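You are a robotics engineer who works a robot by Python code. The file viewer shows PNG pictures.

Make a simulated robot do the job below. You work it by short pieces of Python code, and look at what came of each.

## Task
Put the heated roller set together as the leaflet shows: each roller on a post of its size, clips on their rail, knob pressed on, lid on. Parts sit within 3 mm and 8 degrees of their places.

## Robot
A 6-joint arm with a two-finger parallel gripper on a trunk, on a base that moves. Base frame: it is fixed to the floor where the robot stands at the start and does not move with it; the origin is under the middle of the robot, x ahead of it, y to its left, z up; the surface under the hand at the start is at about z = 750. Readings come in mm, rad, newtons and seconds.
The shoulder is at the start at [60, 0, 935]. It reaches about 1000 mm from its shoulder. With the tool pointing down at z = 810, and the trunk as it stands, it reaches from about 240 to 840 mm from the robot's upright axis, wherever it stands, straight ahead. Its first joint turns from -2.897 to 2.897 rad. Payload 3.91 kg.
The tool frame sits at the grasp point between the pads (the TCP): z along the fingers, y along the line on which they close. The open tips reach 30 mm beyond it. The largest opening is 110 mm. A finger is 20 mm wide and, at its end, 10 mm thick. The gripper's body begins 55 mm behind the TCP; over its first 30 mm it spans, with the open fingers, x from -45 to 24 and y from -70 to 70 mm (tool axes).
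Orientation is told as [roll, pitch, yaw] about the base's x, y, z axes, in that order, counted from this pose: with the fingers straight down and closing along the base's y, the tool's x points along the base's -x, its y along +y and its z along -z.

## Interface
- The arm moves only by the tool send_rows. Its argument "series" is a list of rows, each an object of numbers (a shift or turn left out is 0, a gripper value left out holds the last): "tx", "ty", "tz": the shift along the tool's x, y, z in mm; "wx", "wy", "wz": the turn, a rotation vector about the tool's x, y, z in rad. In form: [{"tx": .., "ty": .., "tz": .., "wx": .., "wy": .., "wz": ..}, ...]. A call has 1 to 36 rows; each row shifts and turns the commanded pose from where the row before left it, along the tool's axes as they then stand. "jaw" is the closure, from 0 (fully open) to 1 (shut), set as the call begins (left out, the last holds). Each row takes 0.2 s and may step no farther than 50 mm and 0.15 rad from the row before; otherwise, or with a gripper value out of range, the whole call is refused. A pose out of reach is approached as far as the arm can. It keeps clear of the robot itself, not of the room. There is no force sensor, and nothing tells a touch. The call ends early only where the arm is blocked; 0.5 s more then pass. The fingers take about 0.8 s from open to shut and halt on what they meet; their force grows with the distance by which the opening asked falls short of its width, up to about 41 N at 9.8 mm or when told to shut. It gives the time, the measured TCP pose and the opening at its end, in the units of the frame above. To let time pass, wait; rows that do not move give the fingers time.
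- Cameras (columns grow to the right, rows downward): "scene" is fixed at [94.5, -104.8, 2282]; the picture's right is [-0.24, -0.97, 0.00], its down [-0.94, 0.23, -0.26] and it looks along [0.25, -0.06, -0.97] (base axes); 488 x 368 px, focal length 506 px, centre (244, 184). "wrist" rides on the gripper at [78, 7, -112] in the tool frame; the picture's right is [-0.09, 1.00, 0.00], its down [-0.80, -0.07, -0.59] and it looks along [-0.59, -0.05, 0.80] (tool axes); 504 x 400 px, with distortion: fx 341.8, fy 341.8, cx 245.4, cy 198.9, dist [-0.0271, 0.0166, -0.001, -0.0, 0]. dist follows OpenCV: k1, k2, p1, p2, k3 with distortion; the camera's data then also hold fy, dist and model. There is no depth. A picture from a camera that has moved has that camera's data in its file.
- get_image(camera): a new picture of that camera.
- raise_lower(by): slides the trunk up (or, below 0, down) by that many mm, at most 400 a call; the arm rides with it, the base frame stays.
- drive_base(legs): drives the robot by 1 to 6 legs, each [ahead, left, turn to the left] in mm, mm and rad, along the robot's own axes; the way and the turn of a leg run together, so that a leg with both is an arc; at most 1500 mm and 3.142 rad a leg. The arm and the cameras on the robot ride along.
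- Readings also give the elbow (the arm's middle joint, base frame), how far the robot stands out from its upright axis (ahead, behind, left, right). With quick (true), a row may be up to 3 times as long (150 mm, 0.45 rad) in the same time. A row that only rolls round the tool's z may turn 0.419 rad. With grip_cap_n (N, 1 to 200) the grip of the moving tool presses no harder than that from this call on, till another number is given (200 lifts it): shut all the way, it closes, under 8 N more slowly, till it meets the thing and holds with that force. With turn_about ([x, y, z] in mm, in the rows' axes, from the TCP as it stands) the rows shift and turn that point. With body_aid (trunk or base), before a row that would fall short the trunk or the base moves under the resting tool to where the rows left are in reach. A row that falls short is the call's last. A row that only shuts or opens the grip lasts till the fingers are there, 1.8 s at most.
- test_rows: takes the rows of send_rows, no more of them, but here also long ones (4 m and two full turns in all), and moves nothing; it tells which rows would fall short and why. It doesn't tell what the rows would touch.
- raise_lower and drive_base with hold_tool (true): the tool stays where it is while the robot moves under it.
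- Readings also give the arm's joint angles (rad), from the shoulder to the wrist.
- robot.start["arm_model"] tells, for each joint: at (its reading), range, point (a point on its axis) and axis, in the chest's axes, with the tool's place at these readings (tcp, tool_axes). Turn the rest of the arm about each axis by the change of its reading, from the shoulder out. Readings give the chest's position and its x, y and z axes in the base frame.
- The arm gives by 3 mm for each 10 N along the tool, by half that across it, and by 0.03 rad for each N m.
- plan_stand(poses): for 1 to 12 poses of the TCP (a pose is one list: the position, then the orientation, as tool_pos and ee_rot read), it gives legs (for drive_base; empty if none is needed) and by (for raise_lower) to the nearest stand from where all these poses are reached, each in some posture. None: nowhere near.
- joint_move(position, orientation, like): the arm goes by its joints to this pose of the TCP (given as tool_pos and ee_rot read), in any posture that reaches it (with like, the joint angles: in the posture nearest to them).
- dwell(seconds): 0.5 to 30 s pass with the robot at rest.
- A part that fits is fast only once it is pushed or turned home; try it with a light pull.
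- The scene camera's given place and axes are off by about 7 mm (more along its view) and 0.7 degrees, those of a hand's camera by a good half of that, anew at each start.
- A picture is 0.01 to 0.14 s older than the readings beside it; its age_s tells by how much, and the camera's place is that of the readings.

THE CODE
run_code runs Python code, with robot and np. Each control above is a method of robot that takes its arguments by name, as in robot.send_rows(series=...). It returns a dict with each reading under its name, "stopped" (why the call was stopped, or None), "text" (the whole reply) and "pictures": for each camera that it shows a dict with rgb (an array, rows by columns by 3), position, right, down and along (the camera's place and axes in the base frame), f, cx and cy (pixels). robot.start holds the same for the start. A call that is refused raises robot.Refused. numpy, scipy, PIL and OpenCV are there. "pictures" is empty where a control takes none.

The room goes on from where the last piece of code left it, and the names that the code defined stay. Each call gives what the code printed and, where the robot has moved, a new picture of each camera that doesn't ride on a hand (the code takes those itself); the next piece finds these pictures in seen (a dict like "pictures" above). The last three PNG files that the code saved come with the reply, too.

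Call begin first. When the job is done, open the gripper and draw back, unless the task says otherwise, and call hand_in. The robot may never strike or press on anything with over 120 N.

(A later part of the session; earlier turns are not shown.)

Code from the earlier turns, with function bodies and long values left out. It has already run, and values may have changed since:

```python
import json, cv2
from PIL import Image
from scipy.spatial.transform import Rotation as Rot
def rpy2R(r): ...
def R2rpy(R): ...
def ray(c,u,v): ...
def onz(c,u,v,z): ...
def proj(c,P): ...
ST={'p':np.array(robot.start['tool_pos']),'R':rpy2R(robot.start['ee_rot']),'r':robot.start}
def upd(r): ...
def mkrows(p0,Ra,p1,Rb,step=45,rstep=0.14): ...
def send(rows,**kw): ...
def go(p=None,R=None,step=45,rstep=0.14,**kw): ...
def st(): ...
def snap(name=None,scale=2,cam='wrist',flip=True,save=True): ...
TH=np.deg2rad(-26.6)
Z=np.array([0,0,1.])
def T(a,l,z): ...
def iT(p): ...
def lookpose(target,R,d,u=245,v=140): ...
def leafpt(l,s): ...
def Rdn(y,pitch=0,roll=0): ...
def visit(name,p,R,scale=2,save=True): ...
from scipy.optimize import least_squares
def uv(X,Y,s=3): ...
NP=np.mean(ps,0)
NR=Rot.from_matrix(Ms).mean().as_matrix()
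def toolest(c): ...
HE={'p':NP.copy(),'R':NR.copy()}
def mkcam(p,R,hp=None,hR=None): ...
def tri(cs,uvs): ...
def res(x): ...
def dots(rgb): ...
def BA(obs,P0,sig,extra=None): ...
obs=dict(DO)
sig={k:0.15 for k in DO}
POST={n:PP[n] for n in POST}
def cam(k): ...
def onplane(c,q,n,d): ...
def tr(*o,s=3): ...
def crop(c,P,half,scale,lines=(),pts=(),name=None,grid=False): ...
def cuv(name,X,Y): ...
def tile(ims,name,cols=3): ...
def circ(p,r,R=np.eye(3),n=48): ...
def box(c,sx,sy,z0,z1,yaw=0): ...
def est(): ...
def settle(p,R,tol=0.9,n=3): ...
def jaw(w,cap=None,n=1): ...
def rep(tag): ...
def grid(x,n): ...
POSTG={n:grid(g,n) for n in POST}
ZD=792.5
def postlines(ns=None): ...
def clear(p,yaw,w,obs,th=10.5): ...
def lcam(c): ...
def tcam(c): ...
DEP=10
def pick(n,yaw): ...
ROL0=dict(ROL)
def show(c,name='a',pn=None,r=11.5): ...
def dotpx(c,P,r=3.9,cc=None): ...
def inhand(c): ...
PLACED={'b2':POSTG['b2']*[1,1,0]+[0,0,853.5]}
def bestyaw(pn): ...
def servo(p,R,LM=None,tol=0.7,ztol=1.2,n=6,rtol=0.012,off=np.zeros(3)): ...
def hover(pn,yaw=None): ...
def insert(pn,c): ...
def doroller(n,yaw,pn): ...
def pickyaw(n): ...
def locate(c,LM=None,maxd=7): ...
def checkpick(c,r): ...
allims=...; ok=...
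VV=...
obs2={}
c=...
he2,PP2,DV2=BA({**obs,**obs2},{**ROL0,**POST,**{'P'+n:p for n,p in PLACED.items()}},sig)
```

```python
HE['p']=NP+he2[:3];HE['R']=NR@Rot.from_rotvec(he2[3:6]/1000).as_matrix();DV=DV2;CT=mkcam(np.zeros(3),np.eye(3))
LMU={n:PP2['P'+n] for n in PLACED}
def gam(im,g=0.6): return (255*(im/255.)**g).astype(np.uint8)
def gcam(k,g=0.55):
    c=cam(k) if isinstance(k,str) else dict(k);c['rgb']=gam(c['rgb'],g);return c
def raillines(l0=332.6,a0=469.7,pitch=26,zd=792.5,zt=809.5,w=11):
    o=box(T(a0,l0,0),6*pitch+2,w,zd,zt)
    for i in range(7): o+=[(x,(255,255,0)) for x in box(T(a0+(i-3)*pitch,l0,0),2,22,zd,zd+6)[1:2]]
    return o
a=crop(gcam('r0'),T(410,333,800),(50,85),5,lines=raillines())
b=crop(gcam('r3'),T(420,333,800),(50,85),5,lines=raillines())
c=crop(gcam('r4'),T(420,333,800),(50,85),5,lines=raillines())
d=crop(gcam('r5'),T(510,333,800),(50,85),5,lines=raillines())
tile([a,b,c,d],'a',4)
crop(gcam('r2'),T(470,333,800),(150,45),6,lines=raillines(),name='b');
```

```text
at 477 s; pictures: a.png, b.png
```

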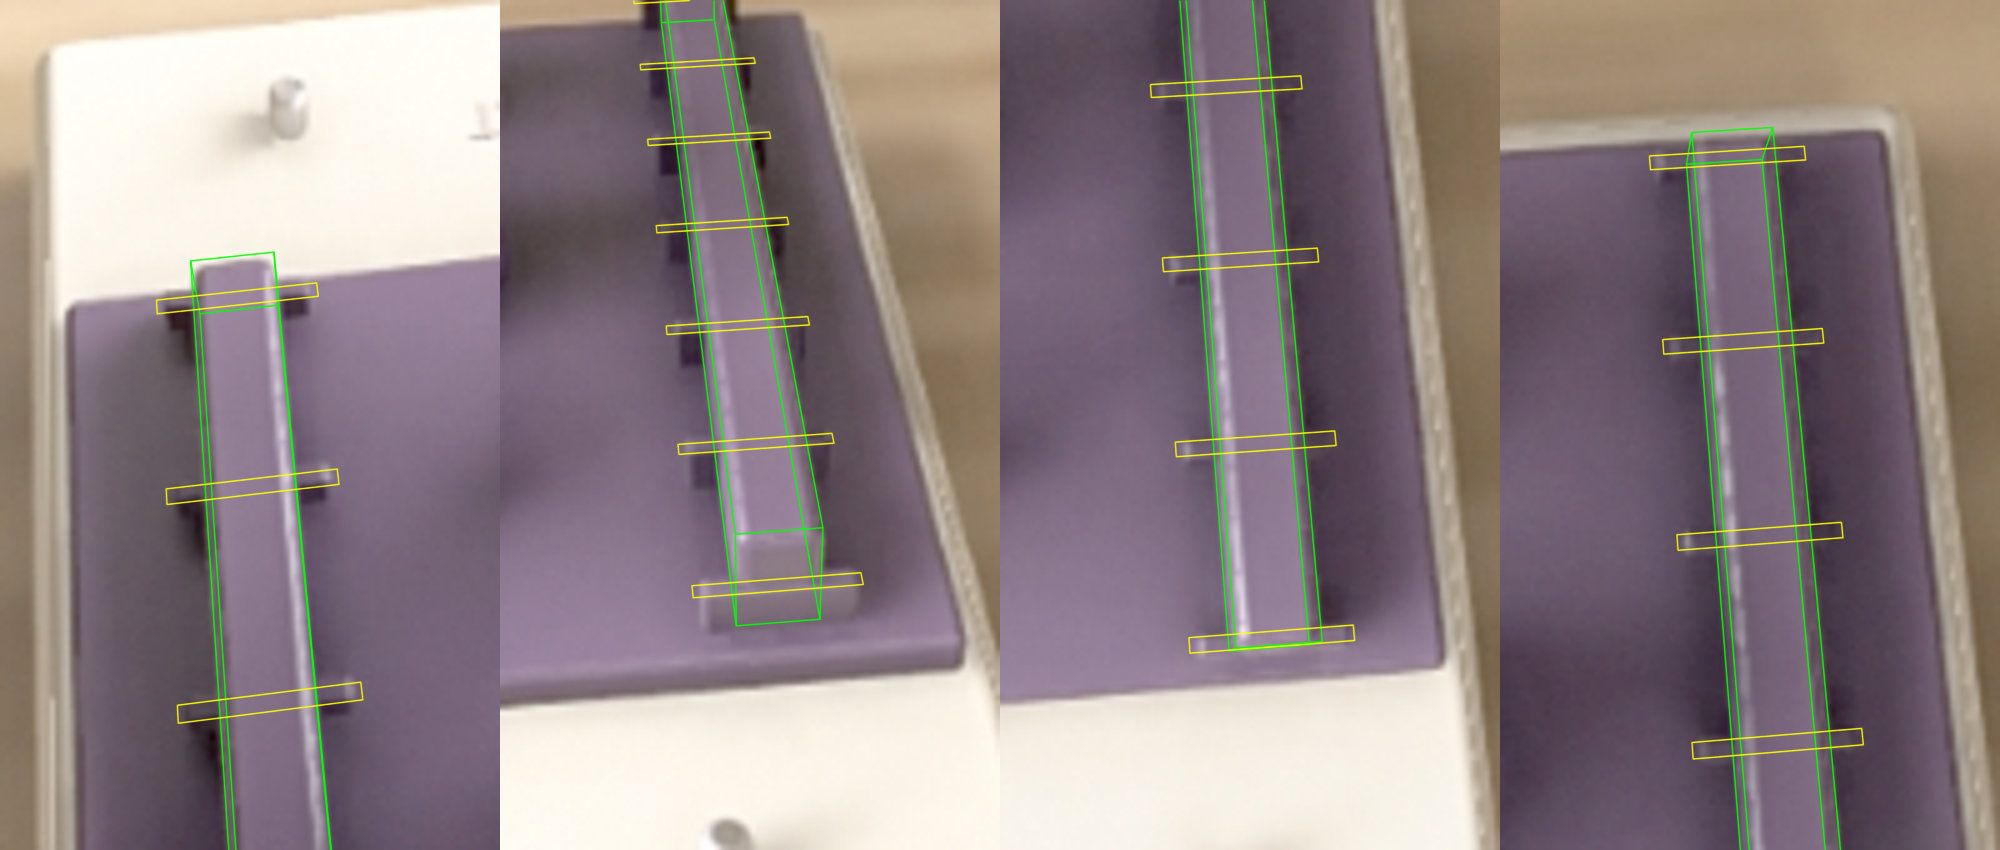

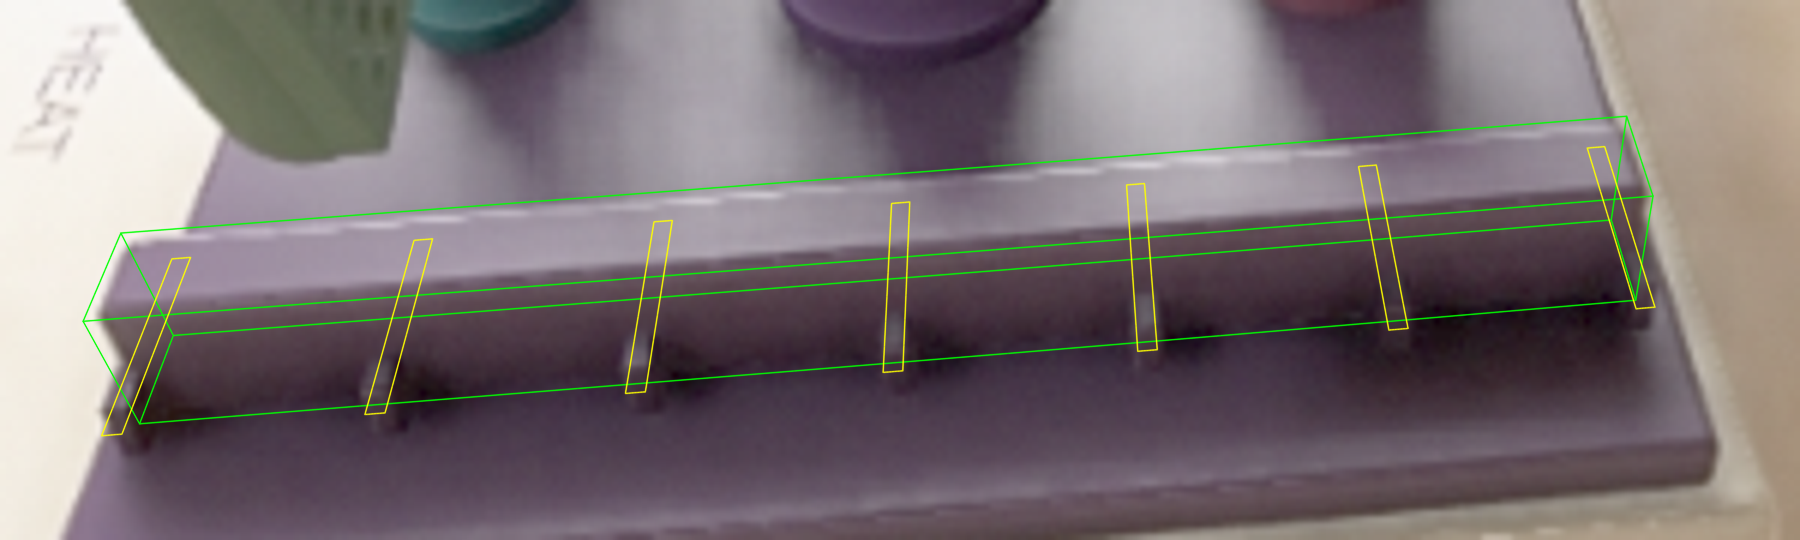

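```python
C0={'c1':onz(cam('t0'),*uv(867,1050),780),'c2':onz(cam('t0'),*uv(625,630),780),'c3':onz(cam('t2'),*uv(700,508),780),'c4':onz(cam('t2'),*uv(813,500),780),'c5':onz(cam('l0'),*uv(1037,512),780),'c6':onz(cam('l0'),*uv(1005,435),780),'kn':onz(cam('t2'),*uv(856,605),770)}
for n,p in C0.items():print(n,iT(p))
go(T(400,-150,960),Rdn(0))
ims=[]
for n,y,pt,d in[('c1a',0.4,0.3,210),('c1b',0.4,-0.4,215),('c1c',0.4-1.57,-0.3,215),('c1d',0.4-1.57,0.3,210)]:
    R=Rdn(y,pt);p=lookpose(C0['c1']-10*Z,R,d,v=120);print(iT(p))
    go(ST['p']*[1,1,0]+[0,0,max(890,ST['p'][2])]);go(p*[1,1,0]+[0,0,890],R)
    if visit(n,p,R,save=False) is not None: ims.append(crop(n,C0['c1']-10*Z,45,6))
tile(ims,'a',4)
```

```text
c1 [ 349.63 -178.24  780.  ]
c2 [507.51 -99.75 780.  ]
c3 [ 545.51 -412.66  780.  ]
c4 [ 546.24 -457.58  780.  ]
c5 [ 294.81 -442.6   780.  ]
c6 [ 301.79 -482.08  780.  ]
kn [ 504.55 -471.58  770.  ]
[ 366.59 -169.56  849.86]
t 483.0 p [251.5, -313.6, 850.1] rot [-0.003, 0.304, -0.066] open 109.6 q [0.742, 0.536, 0.0, 1.843, -0.227, 1.012, -0.531]
[ 311.68 -192.56  846.77]
t 486.5 p [192.2, -312.1, 848.7] rot [0.007, -0.405, -0.068] open 109.6 q [1.229, 0.379, 0.0, 1.979, 0.592, 0.71, -1.602]
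[ 338.35 -147.55  850.44]
t 491.1 p [237.0, -282.8, 851.7] rot [-0.003, -0.297, -1.635] open 109.6 q [0.691, 0.34, 0.0, 2.222, -0.56, 0.466, 1.433]
[ 358.32 -195.19  849.86]
t 494.5 p [235.7, -335.2, 846.9] rot [-0.009, 0.303, -1.635] open 109.6 q [1.012, 0.571, 0.0, 1.7, 0.187, 1.129, 0.52]
at 494 s; pictures: scene
```

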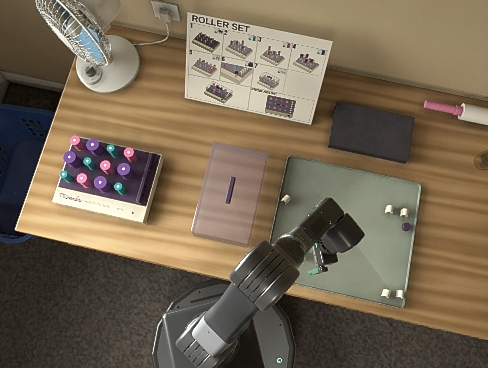

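```python
print(len(ims))
tile([crop(n,C0['c1']-10*Z,45,6) for n in['c1a','c1b','c1c','c1d']],'clip',2)
```

```text
4
at 494 s; pictures: clip.png
```

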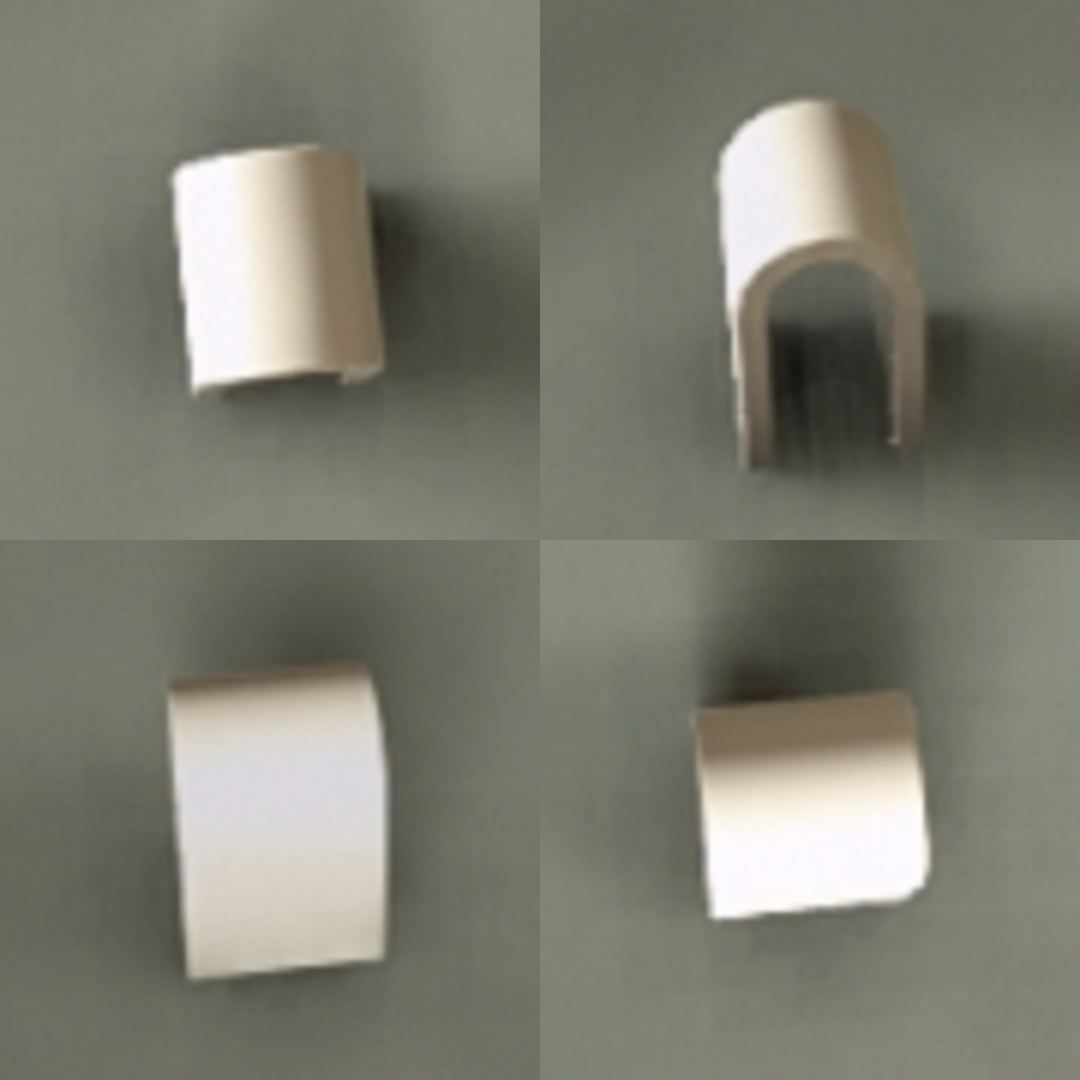

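```python
def clippts(p,yaw,W,Lc,H,R=None):
    """p: centre of the foot; axis along yaw"""
    t=np.linspace(0,np.pi,25);pr=[(W/2*np.cos(a),H-W/2+W/2*np.sin(a)) for a in t];pr=[(W/2,0)]+pr+[(-W/2,0)]
    ax=np.array([np.cos(TH+yaw),np.sin(TH+yaw),0]);ay=np.array([-ax[1],ax[0],0]);az=Z
    if R is not None: ax,ay,az=R.T
    return [np.array([p+s*Lc/2*ax+y*ay+z*az for y,z in pr]) for s in(1,-1)]
def cliplines(p,yaw,W=None,Lc=None,H=None,R=None):
    W=W or CD[0];Lc=Lc or CD[1];H=H or CD[2]
    e=clippts(p,yaw,W,Lc,H,R);return e+[np.array([e[0][i],e[1][i]]) for i in(0,-1)]
DIRS=np.array([[np.cos(a),np.sin(a)] for a in np.linspace(0,2*np.pi,48,endpoint=False)])
def blob(c,P,kind='clip',h=40,S=4):
    q=proj(c,P)[0];x0,y0=max(0,int(q[0])-h),max(0,int(q[1])-h);w=c['rgb'][y0:y0+2*h,x0:x0+2*h].astype(np.float32)
    w=cv2.resize(w,None,fx=S,fy=S,interpolation=cv2.INTER_CUBIC);wb=cv2.GaussianBlur(w,(0,0),2)
    bg=np.median(w.reshape(-1,3),0)
    if kind=='clip': m=((wb[...,0]-wb[...,1]>7)&(wb[...,0]>70))|(w.mean(2)>(bg.mean()+235)/2)
    else: m=(wb[...,2]-wb[...,1]>4)&(wb[...,0]>wb[...,1])
    m=cv2.morphologyEx(m.astype(np.uint8),cv2.MORPH_OPEN,np.ones((3,3),np.uint8))
    n,lab,stt,cen=cv2.connectedComponentsWithStats(m)
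    c0=(q-[x0,y0])*S
    i=min([i for i in range(1,n) if stt[i,4]>100*S*S/2],key=lambda i:np.linalg.norm(cen[i]-c0))
    ys,xs=np.nonzero(lab==i);pts=np.stack([(xs+.5)/S+x0,(ys+.5)/S+y0],1)
    return (pts@DIRS.T).max(0)+0.5/S
def fitclip(cs,p0,yaw0,dims=None,z0=None):
    sup=[blob(c,np.array([p0[0],p0[1],770])) for c in cs]
    def unp(x):
        d=x[3:6] if dims is None else dims;z=x[6] if z0 is None else z0
        return np.array([x[0],x[1],z]),x[2],d
    def f(x):
        p,y,d=unp(x);P=np.concatenate(clippts(p,y,*d));o=[]
        dv=x[7:].reshape(-1,3)
        for c,s,e in zip(cs,sup,dv): o+=[((proj(c,P+e)@DIRS.T).max(0)-s)/0.6,e/0.55]
        o.append((x[3:7]-[19,21,30,754])/20)
        return np.concatenate(o)
    s=least_squares(f,np.concatenate([[p0[0],p0[1],yaw0,19,21,30,754],np.zeros(3*len(cs))]),loss='soft_l1',x_scale=[1,1,.05]+[1]*(4+3*len(cs)))
    p,y,d=unp(s.x);print(' fit',iT(p),np.rad2deg(y).round(1),d,'rms',(np.sqrt(np.mean(s.fun**2))*0.6).round(2),s.x[7:].round(1))
    return p,y,d
ks=['c1a','c1b','c1c','c1d']
p,y,CD=fitclip([cam(k) for k in ks],C0['c1'],0.4)
tile([crop(n,C0['c1']-10*Z,45,6,lines=cliplines(p,y)+cliplines(p,y,CD[0]-5,CD[1],CD[2]-2.5)[:2]) for n in ks],'clip',2)
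```

```text
fit [ 349.48 -178.88  755.58] 24.5 [17.54 19.34 28.62] rms 0.38 [-0.2  0.2 -0.1  0.1 -0.5 -0.7 -0.4  0.   0.2  0.4  0.1  0.4]
at 494 s; pictures: clip.png
```

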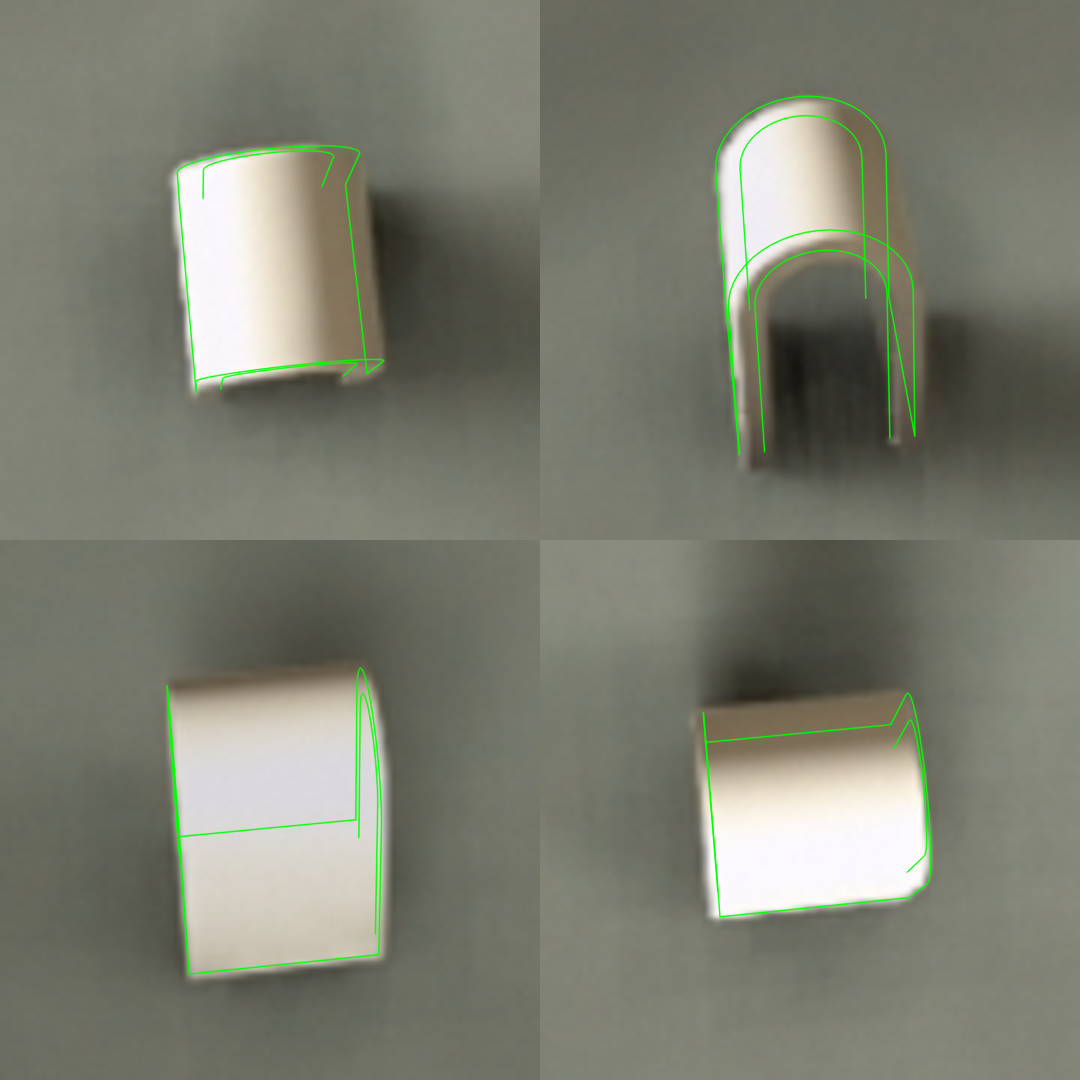

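```python
CD=np.array([17.9,19.8,29.3]);ZT=754.7
CL={'c1':(p*[1,1,0]+ZT*Z,y)}
def look(n,tg,y,pt,d=225):
    R=Rdn(y,pt);p=lookpose(tg,R,d,v=120)
    go(ST['p']*[1,1,0]+[0,0,max(900,ST['p'][2])]);go(p*[1,1,0]+[0,0,900],R)
    return visit(n,p,R,save=False)
look('c2a',C0['c2']-10*Z,0,0.2);look('c2b',C0['c2']-10*Z,1.57,-0.25)
g34=T(530,-445,770);look('c3a',g34,0,0.2,235);look('c3b',g34,-1.57,-0.2,235);look('c3c',g34,0,-0.35,235)
g56=T(298,-462,770);look('c5a',g56,0,0.2);look('c5b',g56,-1.57,-0.25)
go(ST['p']*[1,1,0]+900*Z)
for n,ks,y0 in[('c2',['c2a','c2b'],-0.5),('c3',['c3a','c3b','c3c'],0),('c4',['c3a','c3b','c3c'],0),('c5',['c5a','c5b'],0),('c6',['c5a','c5b'],0)]:
    try:
        p,y,_=fitclip([cam(k) for k in ks],C0[n],y0,CD,ZT);CL[n]=(p,y)
    except Exception as e:print(n,e)
ln=sum([cliplines(*v) for v in CL.values()],[])
tile([crop(k,P,(75,60),4,lines=ln) for k,P in[('c2a',C0['c2']),('c2b',C0['c2']),('c3a',g34),('c3b',g34),('c5a',g56),('c5b',g56)]],'a',3)
```

```text
t 499.3 p [415.4, -320.3, 868.0] rot [-0.001, 0.2, -0.466] open 109.6 q [0.585, 0.681, 0.0, 1.449, -0.028, 1.21, -0.108]
t 504.0 p [392.3, -347.4, 860.9] rot [0.002, -0.248, 1.104] open 109.6 q [0.775, 0.656, 0.0, 1.463, 0.262, 1.114, -2.005]
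t 508.5 p [281.1, -637.6, 876.6] rot [0.006, 0.195, -0.464] open 109.6 q [1.105, 1.066, 0.0, 0.688, -0.112, 1.546, -0.628]
t 513.1 p [293.7, -604.9, 868.1] rot [-0.004, -0.2, -2.032] open 109.6 q [1.051, 0.881, 0.0, 1.093, -0.192, 1.065, 1.068]
t 517.7 p [231.4, -610.3, 863.3] rot [-0.003, -0.35, -0.464] open 109.6 q [1.279, 0.822, 0.0, 1.157, 0.311, 0.939, -0.97]
t 521.5 p [67.6, -550.8, 866.6] rot [-0.001, 0.202, -0.465] open 109.6 q [1.377, 0.784, 0.0, 1.29, -0.173, 1.197, -0.838]
t 526.2 p [75.8, -517.3, 857.9] rot [-0.005, -0.245, -2.03] open 109.6 q [1.354, 0.628, 0.0, 1.63, -0.243, 0.707, 0.846]
 fit [ 507.37 -121.47  754.7 ] -34.3 [17.9 19.8 29.3] rms 9.28 [ 10.3  18.2  -4.3 -10.3 -18.1  70.4]
 fit [ 552.49 -412.21  754.7 ] -1.6 [17.9 19.8 29.3] rms 3.06 [ -0.    0.8 -19.3  -8.3   0.1  -3.6  16.1  -6.  -20. ]
 fit [ 554.46 -469.97  754.7 ] 3.1 [17.9 19.8 29.3] rms 3.37 [ -0.    8.9 -14.4 -10.4  -0.5 -16.2  16.3  -0.2 -19.6]
 fit [ 295.19 -441.96  754.7 ] -8.8 [17.9 19.8 29.3] rms 0.82 [ 1.2 -0.3 -6.  -1.2  0.3 -1.2]
 fit [ 303.34 -462.24  754.7 ] 6.8 [17.9 19.8 29.3] rms 9.33 [ -9.1 -19.9  -5.9   9.   19.9  62.2]
code13:17: RuntimeWarning: invalid value encountered in cast
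  cv2.polylines(im,[np.round(f(ln)*16).astype(np.int32)],False,col,1,cv2.LINE_AA,4)
at 527 s; pictures: scene, a.png
```

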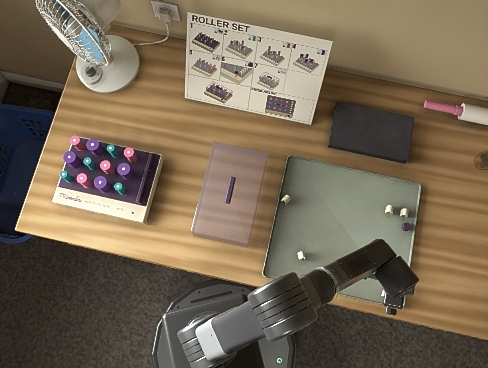

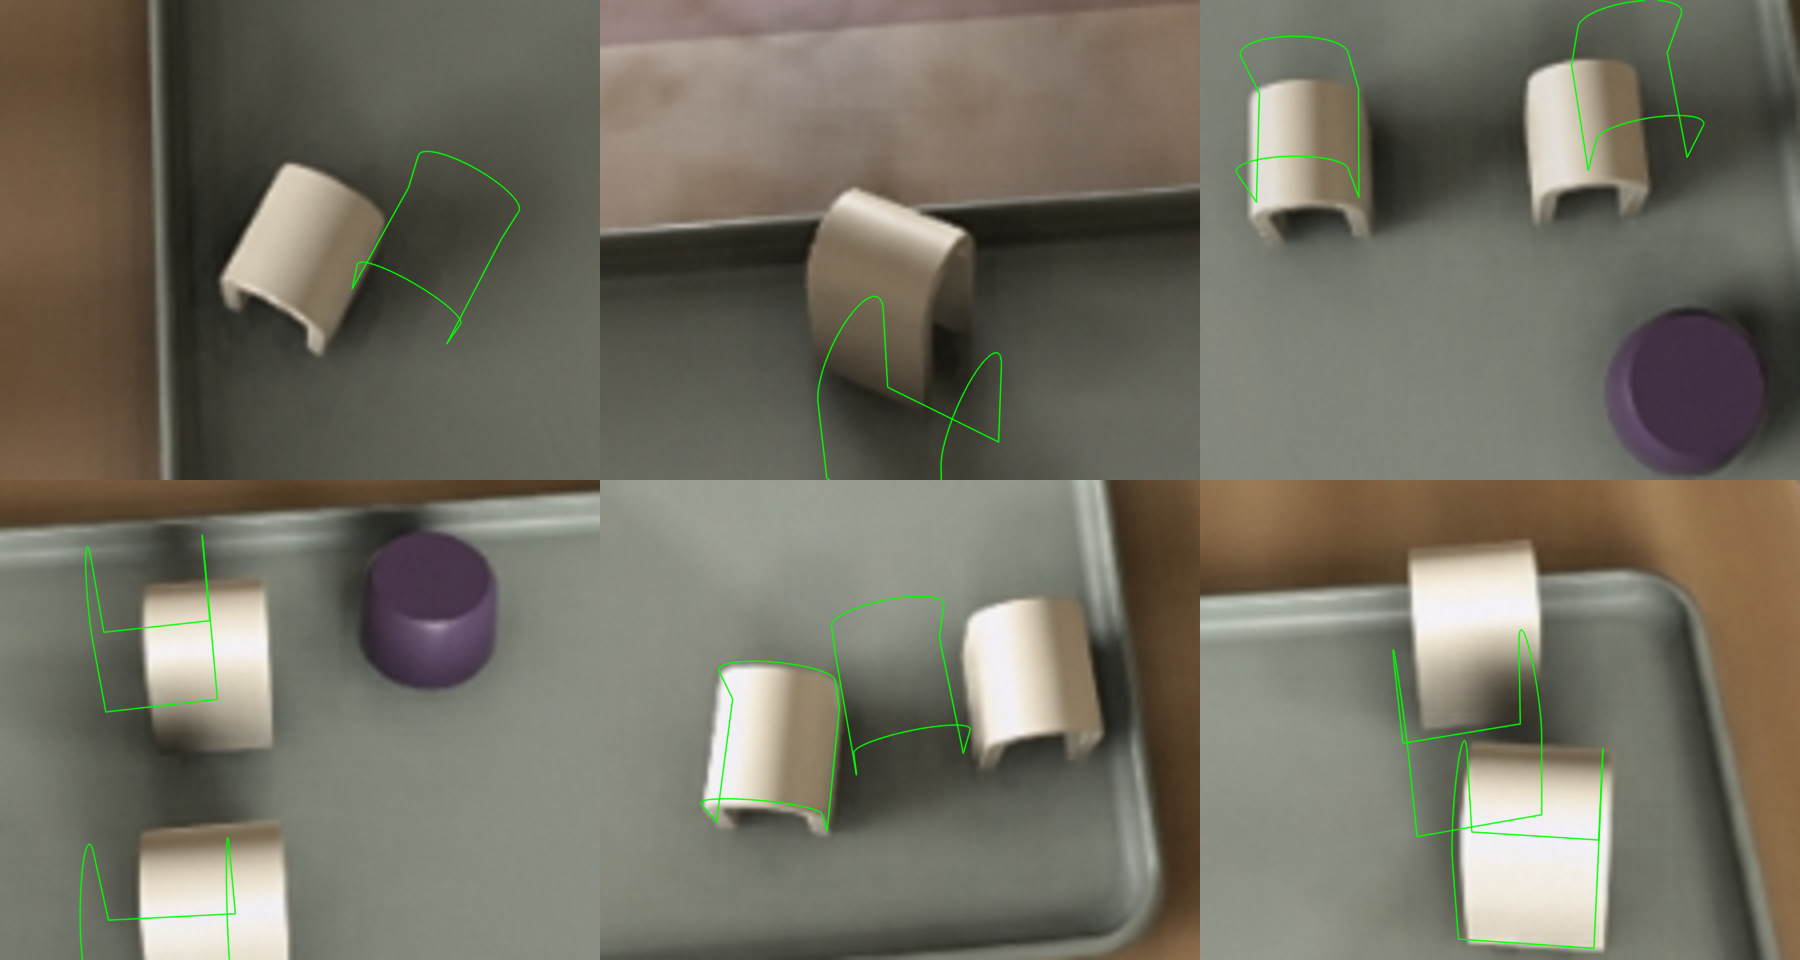

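```python
def fitclip1(c,p0,yaw0,z0=None,h=40):
    z0=ZT if z0 is None else z0
    s=blob(c,np.array([p0[0],p0[1],z0+18]),h=h)
    def f(x): return ((proj(c,np.concatenate(clippts(np.array([x[0],x[1],z0]),x[2],*CD)))@DIRS.T).max(0)-s)/0.6
    r=least_squares(f,[p0[0],p0[1],yaw0],loss='soft_l1',x_scale=[1,1,.05])
    p=np.array([r.x[0],r.x[1],z0]);rms=np.sqrt(np.mean(r.fun**2))*0.6
    print(' clipfit',iT(p),np.rad2deg(r.x[2]).round(1),'rms',rms.round(2));return p,r.x[2],rms
for n,k,y0 in[('c2','c2a',-0.5),('c3','c3a',0),('c4','c3a',0),('c5','c5a',0),('c6','c5a',0)]:
    CL[n]=fitclip1(cam(k),C0[n],y0)[:2]
def near(c,P): return np.linalg.norm(proj(c,P)[0]-[252,200])<330
kn=C0['kn']
def knobpts(p,r0,r1,H): return np.concatenate([circ(p,r0),circ(p+H*Z,r1)])
cs=[cam(k) for k in['c3a','c3b','c3c']];sup=[blob(c,kn*[1,1,0]+763*Z,'knob',h=32) for c in cs]
def f(x):
    dv=x[6:].reshape(-1,3);o=[]
    for c,s,e in zip(cs,sup,dv): o+=[((proj(c,knobpts(x[:3]+e,*x[3:6]))@DIRS.T).max(0)-s)/0.8,e/0.55]
    return np.concatenate(o+[[(x[2]-ZT)/0.5]])
s=least_squares(f,np.r_[kn[0],kn[1],ZT,12,11,17,np.zeros(9)]);KN=s.x[:3];KD=s.x[3:6];print('knob',iT(KN),KD,s.x[6:],np.sqrt(np.mean(s.fun**2)))
def rimlines():
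    o=[]
    for l in(-80.,-498.):
        for z,col in[(762,(255,255,0))]: o.append((np.array([T(a,l,z) for a in np.linspace(270,600,40)]),col))
    return o
def vis(c,lines): 
    o=[]
    for x in lines:
        P=x[0] if isinstance(x,tuple) else x
        q=(P-c['position'])@np.array([c['right'],c['down'],c['along']]).T
        m=(q[:,2]>20)&(np.hypot(q[:,0],q[:,1])<1.1*q[:,2])
        if m.sum()>1:o.append((P[m],x[1]) if isinstance(x,tuple) else P[m])
    return o
ln=sum([cliplines(*v) for v in CL.values()],[])+[circ(KN,KD[0]),circ(KN+KD[2]*Z,KD[1])]
tile([crop(k,P,(75,60),4,lines=vis(cam(k),ln)) for k,P in[('c2a',C0['c2']),('c2b',C0['c2']),('c3c',g34),('c3b',g34),('c5a',g56),('c5b',g56)]],'a',3)
def fromtile(k,P,X,Y,hw=75,hh=60,s=4):
    c=cam(k);q=proj(c,P)[0];X0=int(round(504-q[0]-hw));Y0=int(round(400-q[1]-hh));return c,np.array([504-X0-X/s,400-Y0-Y/s])
def rim(o):
    M=[];b=[]
    for c,q in o:
        d=iT(ray(c,*q));p=iT(c['position']);M.append([d[2],-d[1]]);b.append(d[2]*p[1]-d[1]*p[2])
    return np.linalg.lstsq(np.array(M),np.array(b),rcond=None)[0]
print('left rim',rim([fromtile('c2a',C0['c2'],160,240),fromtile('c2b',C0['c2'],100,226)]))
print('right rim',rim([fromtile('c5a',g56,515,130),fromtile('c5b',g56,150,110)]))
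```

```text
clipfit [ 507.51 -100.52  754.7 ] -33.6 rms 0.71
 clipfit [ 546.71 -413.82  754.7 ] -4.1 rms 2.24
 clipfit [ 546.39 -460.57  754.7 ] 1.2 rms 1.67
 clipfit [ 295.15 -442.21  754.7 ] -9.7 rms 1.07
 clipfit [ 302.82 -483.37  754.7 ] 4.5 rms 1.08
knob [ 504.85 -472.52  754.61] [12.03 11.66 15.27] [ 0.01 -0.11  0.43 -0.09  0.05  0.25  0.08  0.06 -0.79] 0.6666016517747778
left rim [-77.26 759.99]
right rim [-499.62  760.49]
at 527 s; pictures: a.png
```

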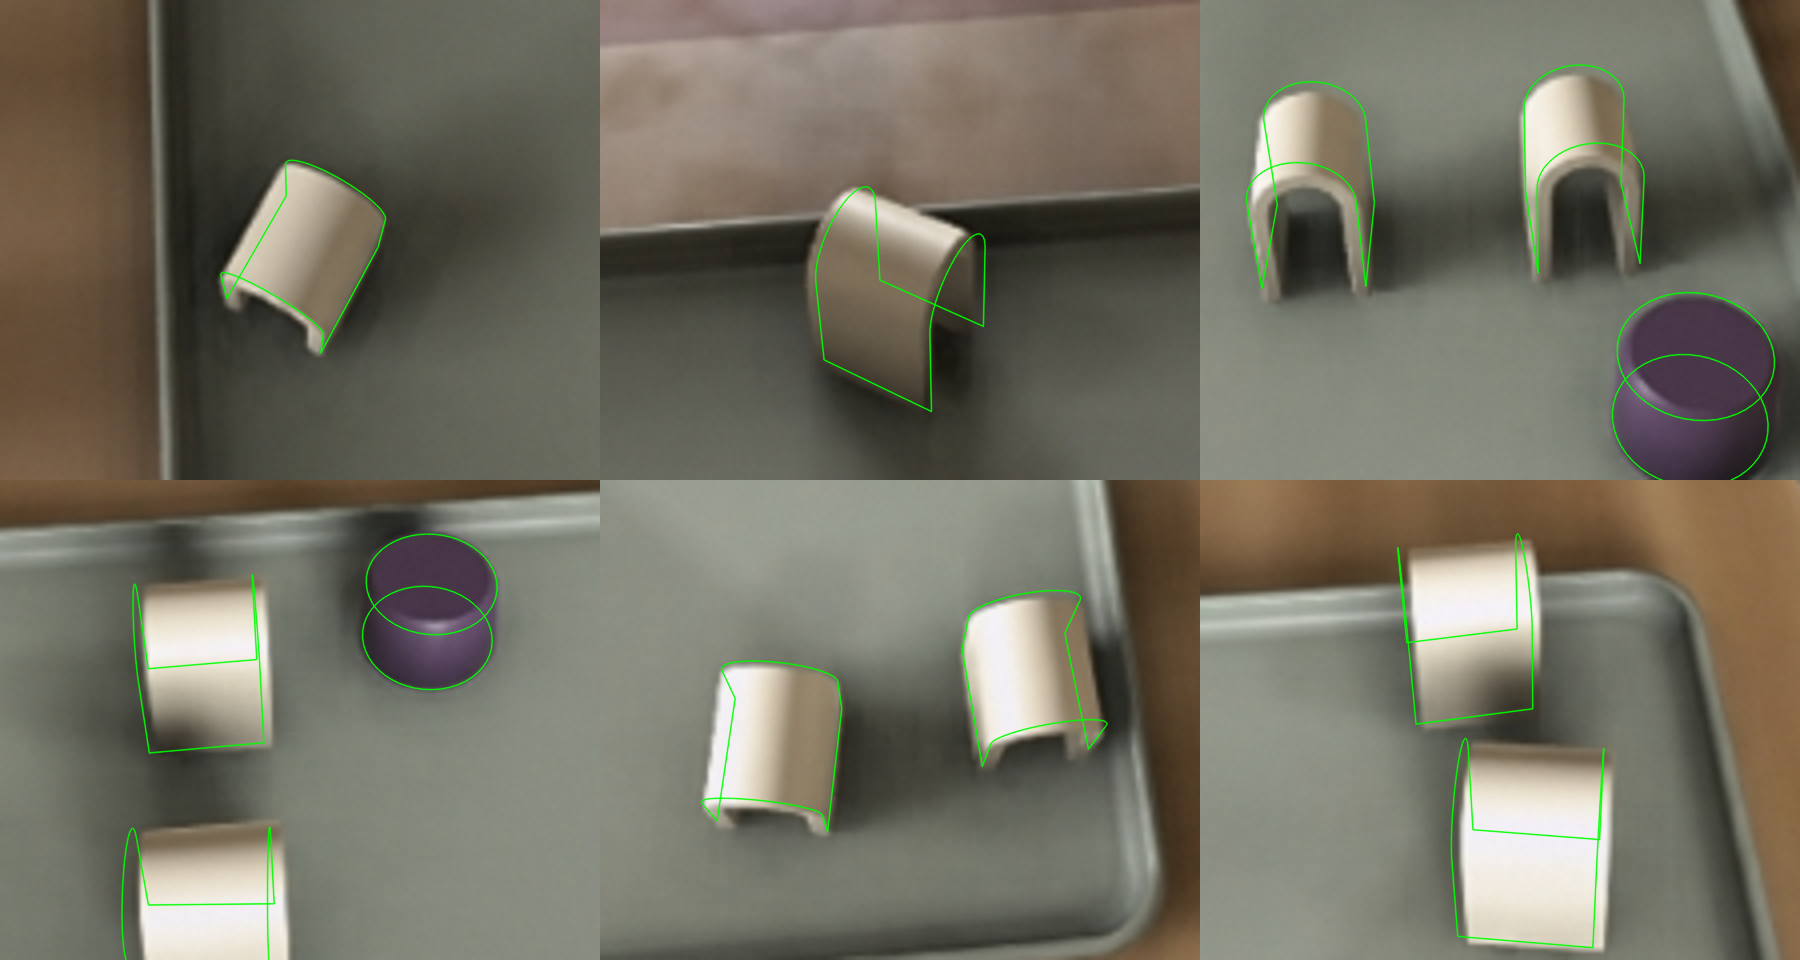

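```python
CZ=40.3
RC=np.array([[-1,0,0],[0,1,0],[0,0,-1.]])
def handclip(dx=0,dz=0): return cliplines(np.array([dx,0,CZ+dz]),0,R=RC)
def pickclip(n):
    p,y=CL[n];R=Rdn(y)
    if ST['p'][2]<900: go(ST['p']*[1,1,0]+[0,0,900])
    go(p*[1,1,0]+[0,0,max(ST['p'][2],900)],R,jaw=1-31/110)
    go(p+70*Z,R,step=30);servo(p+70*Z,R,{},tol=1.0,ztol=2,n=3)
    go(p+CZ*Z,R,step=8);a=servo(p+CZ*Z,R,{},tol=0.9,n=4)
    return a
def liftclip():
    jaw(0,cap=15);b=snap();st()
    go(ST['p']+15*Z,step=5);go(ST['p']*[1,1,0]+[0,0,860],step=30)
    c=snap();st();return b,c
a=pickclip('c1');b,c=liftclip()
tile([crop(tcam(i),np.array([0,0,25.]),(55,60),5,lines=handclip()) for i in(a,b,c)],'a',3)
```

```text
servo 1 [-0.42 -0.64  0.66] [ 0. -1. -6.] 0
 servo 3 [ 0.79 -1.41 -0.15] [ 2. -1.  3.] 0
t 536.7 p [231.4, -316.8, 797.0] rot [0.003, -0.003, -0.034] open 17.5 q [0.89, 0.564, 0.0, 1.969, 0.007, 0.607, -0.864]
t 538.8 p [234.0, -314.4, 859.2] rot [0.001, -0.003, -0.034] open 17.5 q [0.885, 0.408, 0.0, 1.92, 0.003, 0.812, -0.855]
at 539 s; pictures: scene, a.png
```

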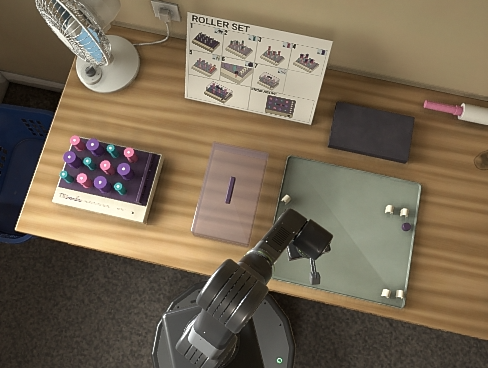

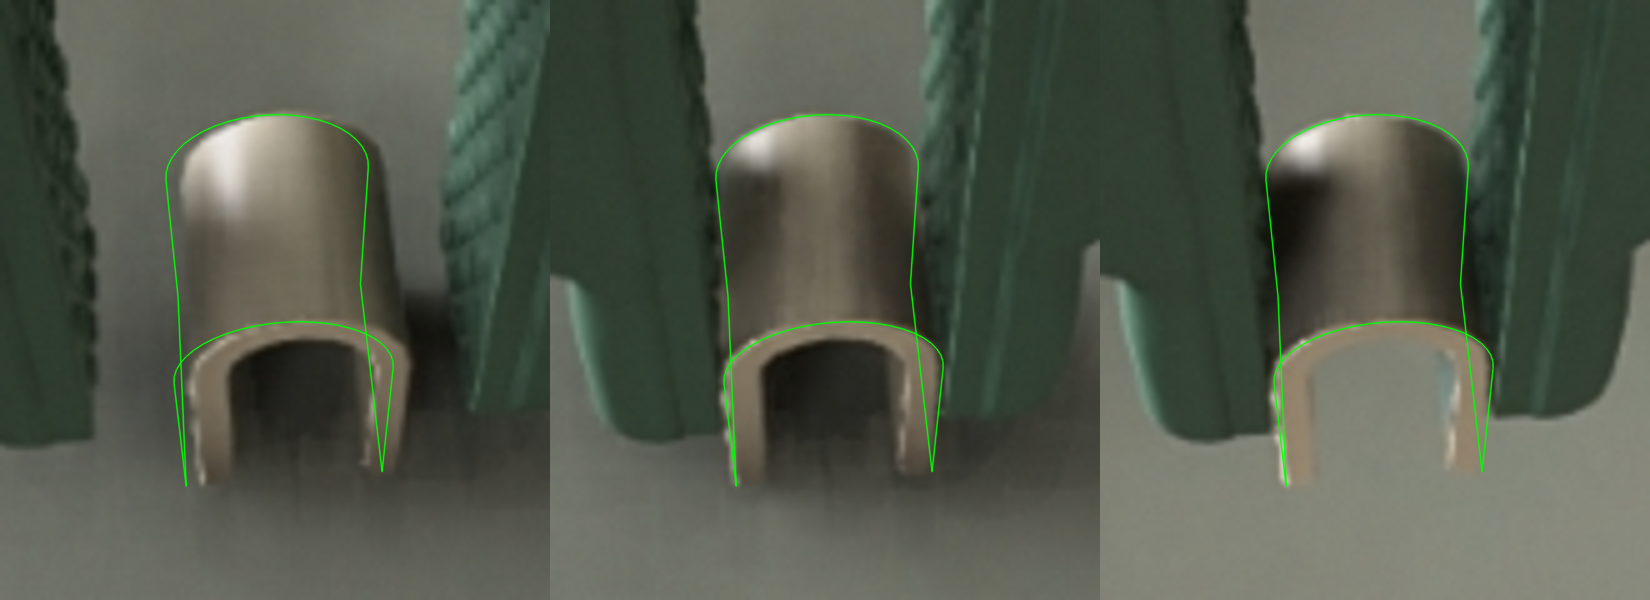

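```python
RL=332.5;RA=469.6
def slot(i): return T(RA+(2.5-i)*26,RL,ZD)
def hoverclip(i,dx=0):
    R=Rdn(0);p=slot(i)+(CZ+17+4)*Z-R@np.array([dx,0,0])
    go(ST['p']*[1,1,0]+[0,0,925]);go(p*[1,1,0]+[0,0,925],R,step=40);go(p+15*Z,R,step=20);servo(p+15*Z,R,LMU,tol=1.5,ztol=3,n=2)
    go(p,R,step=8)
    return servo(p,R,LMU,tol=0.55,ztol=1.3,off=np.array([0,0,40.]),n=8,rtol=0.010)
def showclip(c,dx=0,s=5,hw=(60,85)):
    cc=lcam(c);cc['rgb']=gam(cc['rgb'],0.65)
    ln=raillines(RL,RA)[1:2]+raillines(RL,RA)[6:]+[((cc['tR']@x.T).T+cc['tp'],(255,0,0)) for x in handclip(dx)[:1]+handclip(dx)[1:2]]
    return crop(cc,cc['tp']+cc['tR']@np.array([12,0,35.]),hw,s,lines=vis(cc,ln))
c=hoverclip(0);st();Image.fromarray(showclip(c,s=6,hw=(80,85))).save('a.png')
```

```text
servo 1 [-0.78 -1.08  0.14] [ 2. -3. -6.] 1
 servo 2 [-0.49  0.18  0.41] [4. 4. 3.] 1
t 546.8 p [627.1, 58.8, 853.0] rot [0.005, -0.006, -0.463] open 17.5 q [-0.216, 0.787, 0.0, 1.276, 0.0, 1.073, 0.677]
at 547 s; pictures: scene, a.png
```

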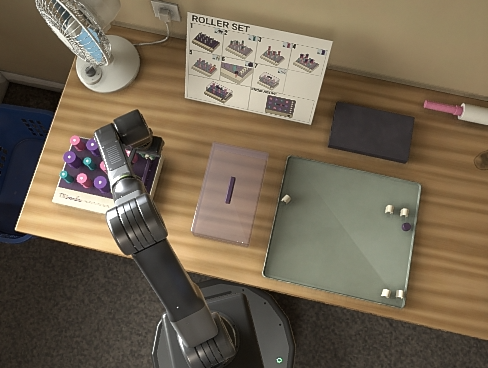

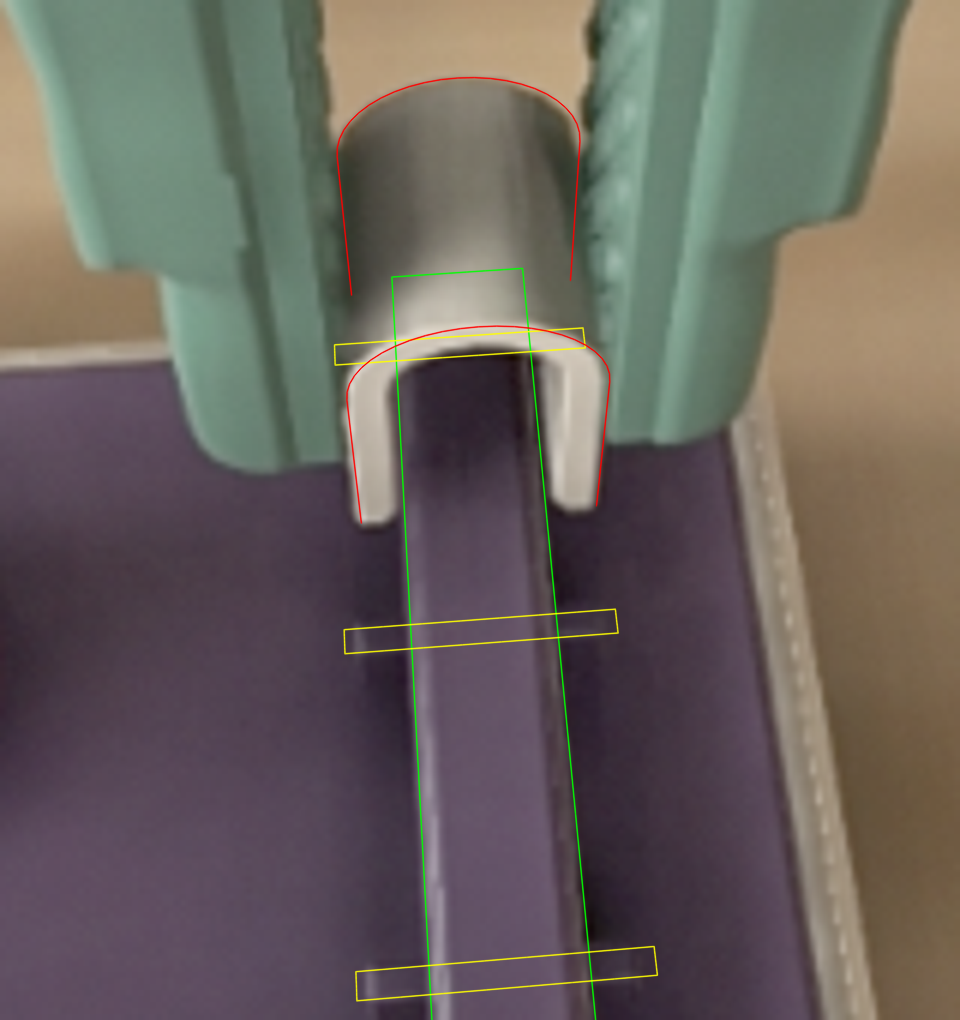

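```python
def loc(LM=None):
    c=snap();pp,RR,ns,e=locate(c,LMU if LM is None else LM);c['lp']=pp;c['lR']=RR;c['n']=len(ns);return c
def lowerclip(i,c,dx=0):
    z=c['lp'][2];ims=[c];ok=True
    for zt,stp in[(844,2.5),(836,3)]:
        dz=z-zt;n=int(np.ceil(dz/stp));send([dict(tz=dz/n)]*n);z=zt
        k=loc();ims.append(k);foot=k['lp']+k['lR']@np.array([dx,0,CZ]);print('  ',iT(foot-slot(i)),k['n'])
        if k['lp'][2]-zt>2.8: ok=False;break
    if ok:
        dz=(z+k['lp'][2])/2-830.3;send([dict(tz=dz/3)]*3);k=loc();foot=k['lp']+k['lR']@np.array([dx,0,CZ]);print('  end',iT(foot-slot(i)),k['n']);ims.append(k)
        ok=foot[2]-ZD<2
    return ok,ims
ok,ims=lowerclip(0,c);print(ok)
tile([showclip(k,s=4) for k in ims],'a',4)
```

```text
[ 0.48  0.13 12.43] 1
   [0.59 0.24 4.57] 1
  end [0.54 0.22 0.93] 1
True
at 550 s; pictures: scene, a.png
```

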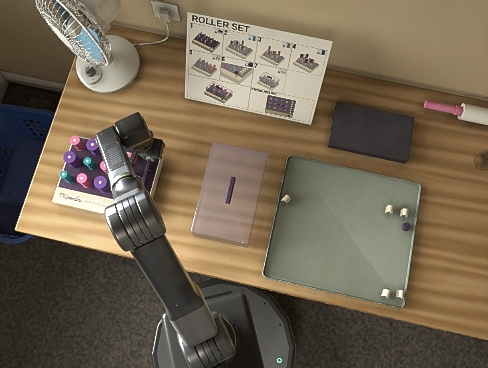

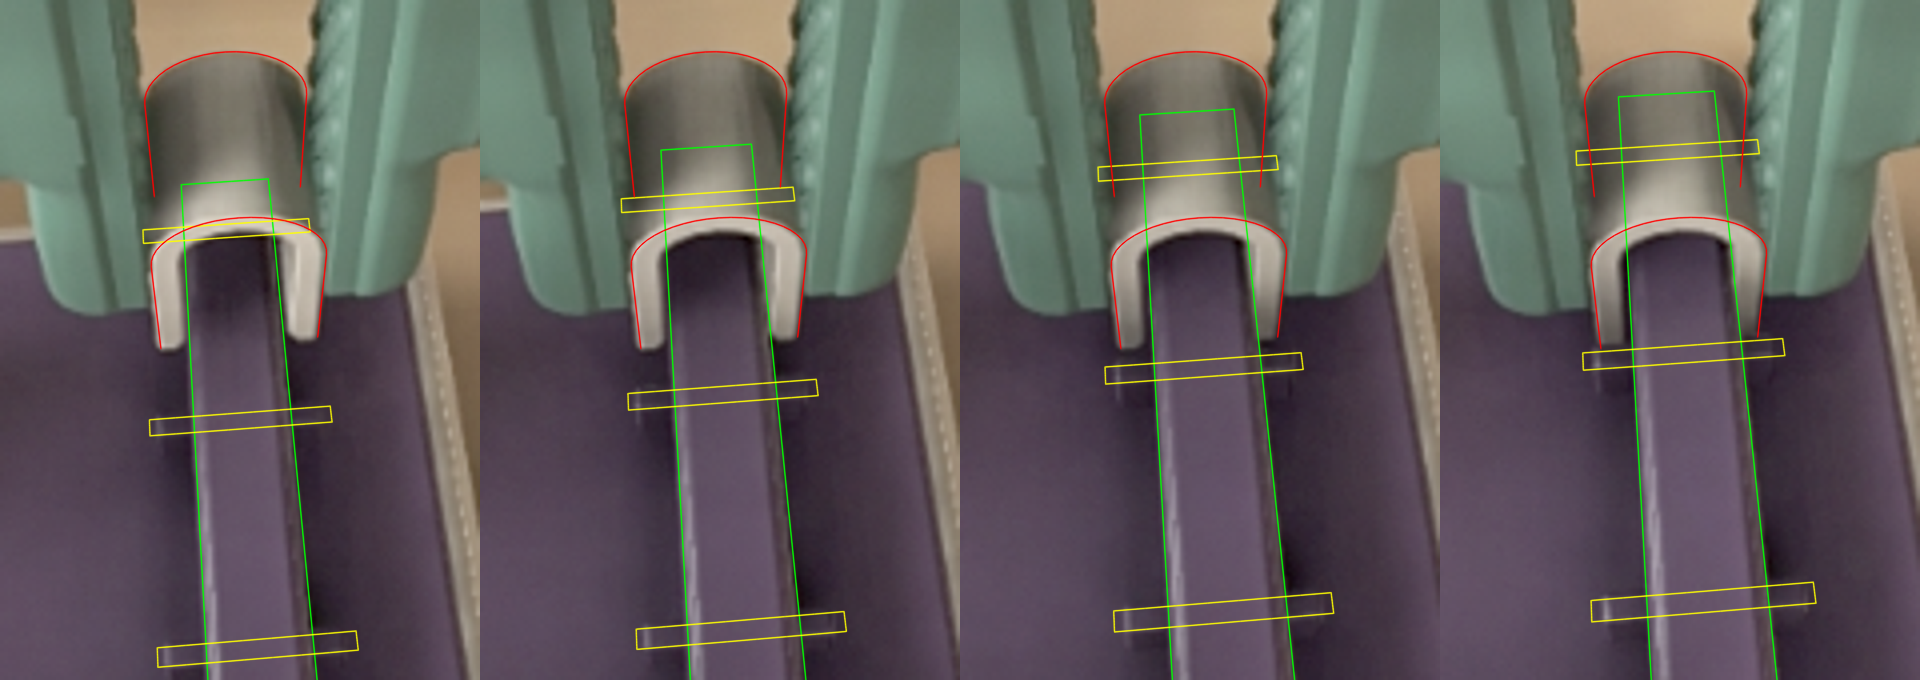

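```python
send([dict(tz=1)]*2);k=loc();print(iT(k['lp']+k['lR']@np.array([0,0,CZ])-slot(0)))
def relclip():
    jaw(27);k=loc();send([dict(tz=-8)]*4+[dict(tz=-20)]*1);k2=loc();send([dict(tz=-22)]*2);return k,k2
def showslot(c,i,s=4,hw=(60,60)):
    cc=lcam(c);cc['rgb']=gam(cc['rgb'],0.8)
    return crop(cc,slot(i)+15*Z,hw,s,lines=cliplines(slot(i)+0.5*Z,0)[:2])
k,k2=relclip();del CL['c1']
a=pickclip('c2');b,c=liftclip()
tile([showslot(k,0),showslot(k2,0)]+[crop(tcam(i),np.array([0,0,25.]),(60,60),4,lines=handclip()) for i in(a,c)],'a',4)
```

```text
[0.52 0.23 0.89]
 servo 1 [-0.07 -0.28  0.31] [6. 2. 2.] 0
 servo 0 [ 0.82 -0.24  0.08] [-2. -6.  0.] 0
t 562.1 p [408.0, -318.1, 794.4] rot [-0.003, 0.004, -1.05] open 17.4 q [0.6, 0.724, 0.0, 1.634, 0.0, 0.787, 0.449]
t 563.9 p [407.4, -317.6, 857.7] rot [-0.003, 0.004, -1.05] open 17.4 q [0.602, 0.607, 0.0, 1.595, 0.0, 0.942, 0.447]
at 564 s; pictures: scene, a.png
```

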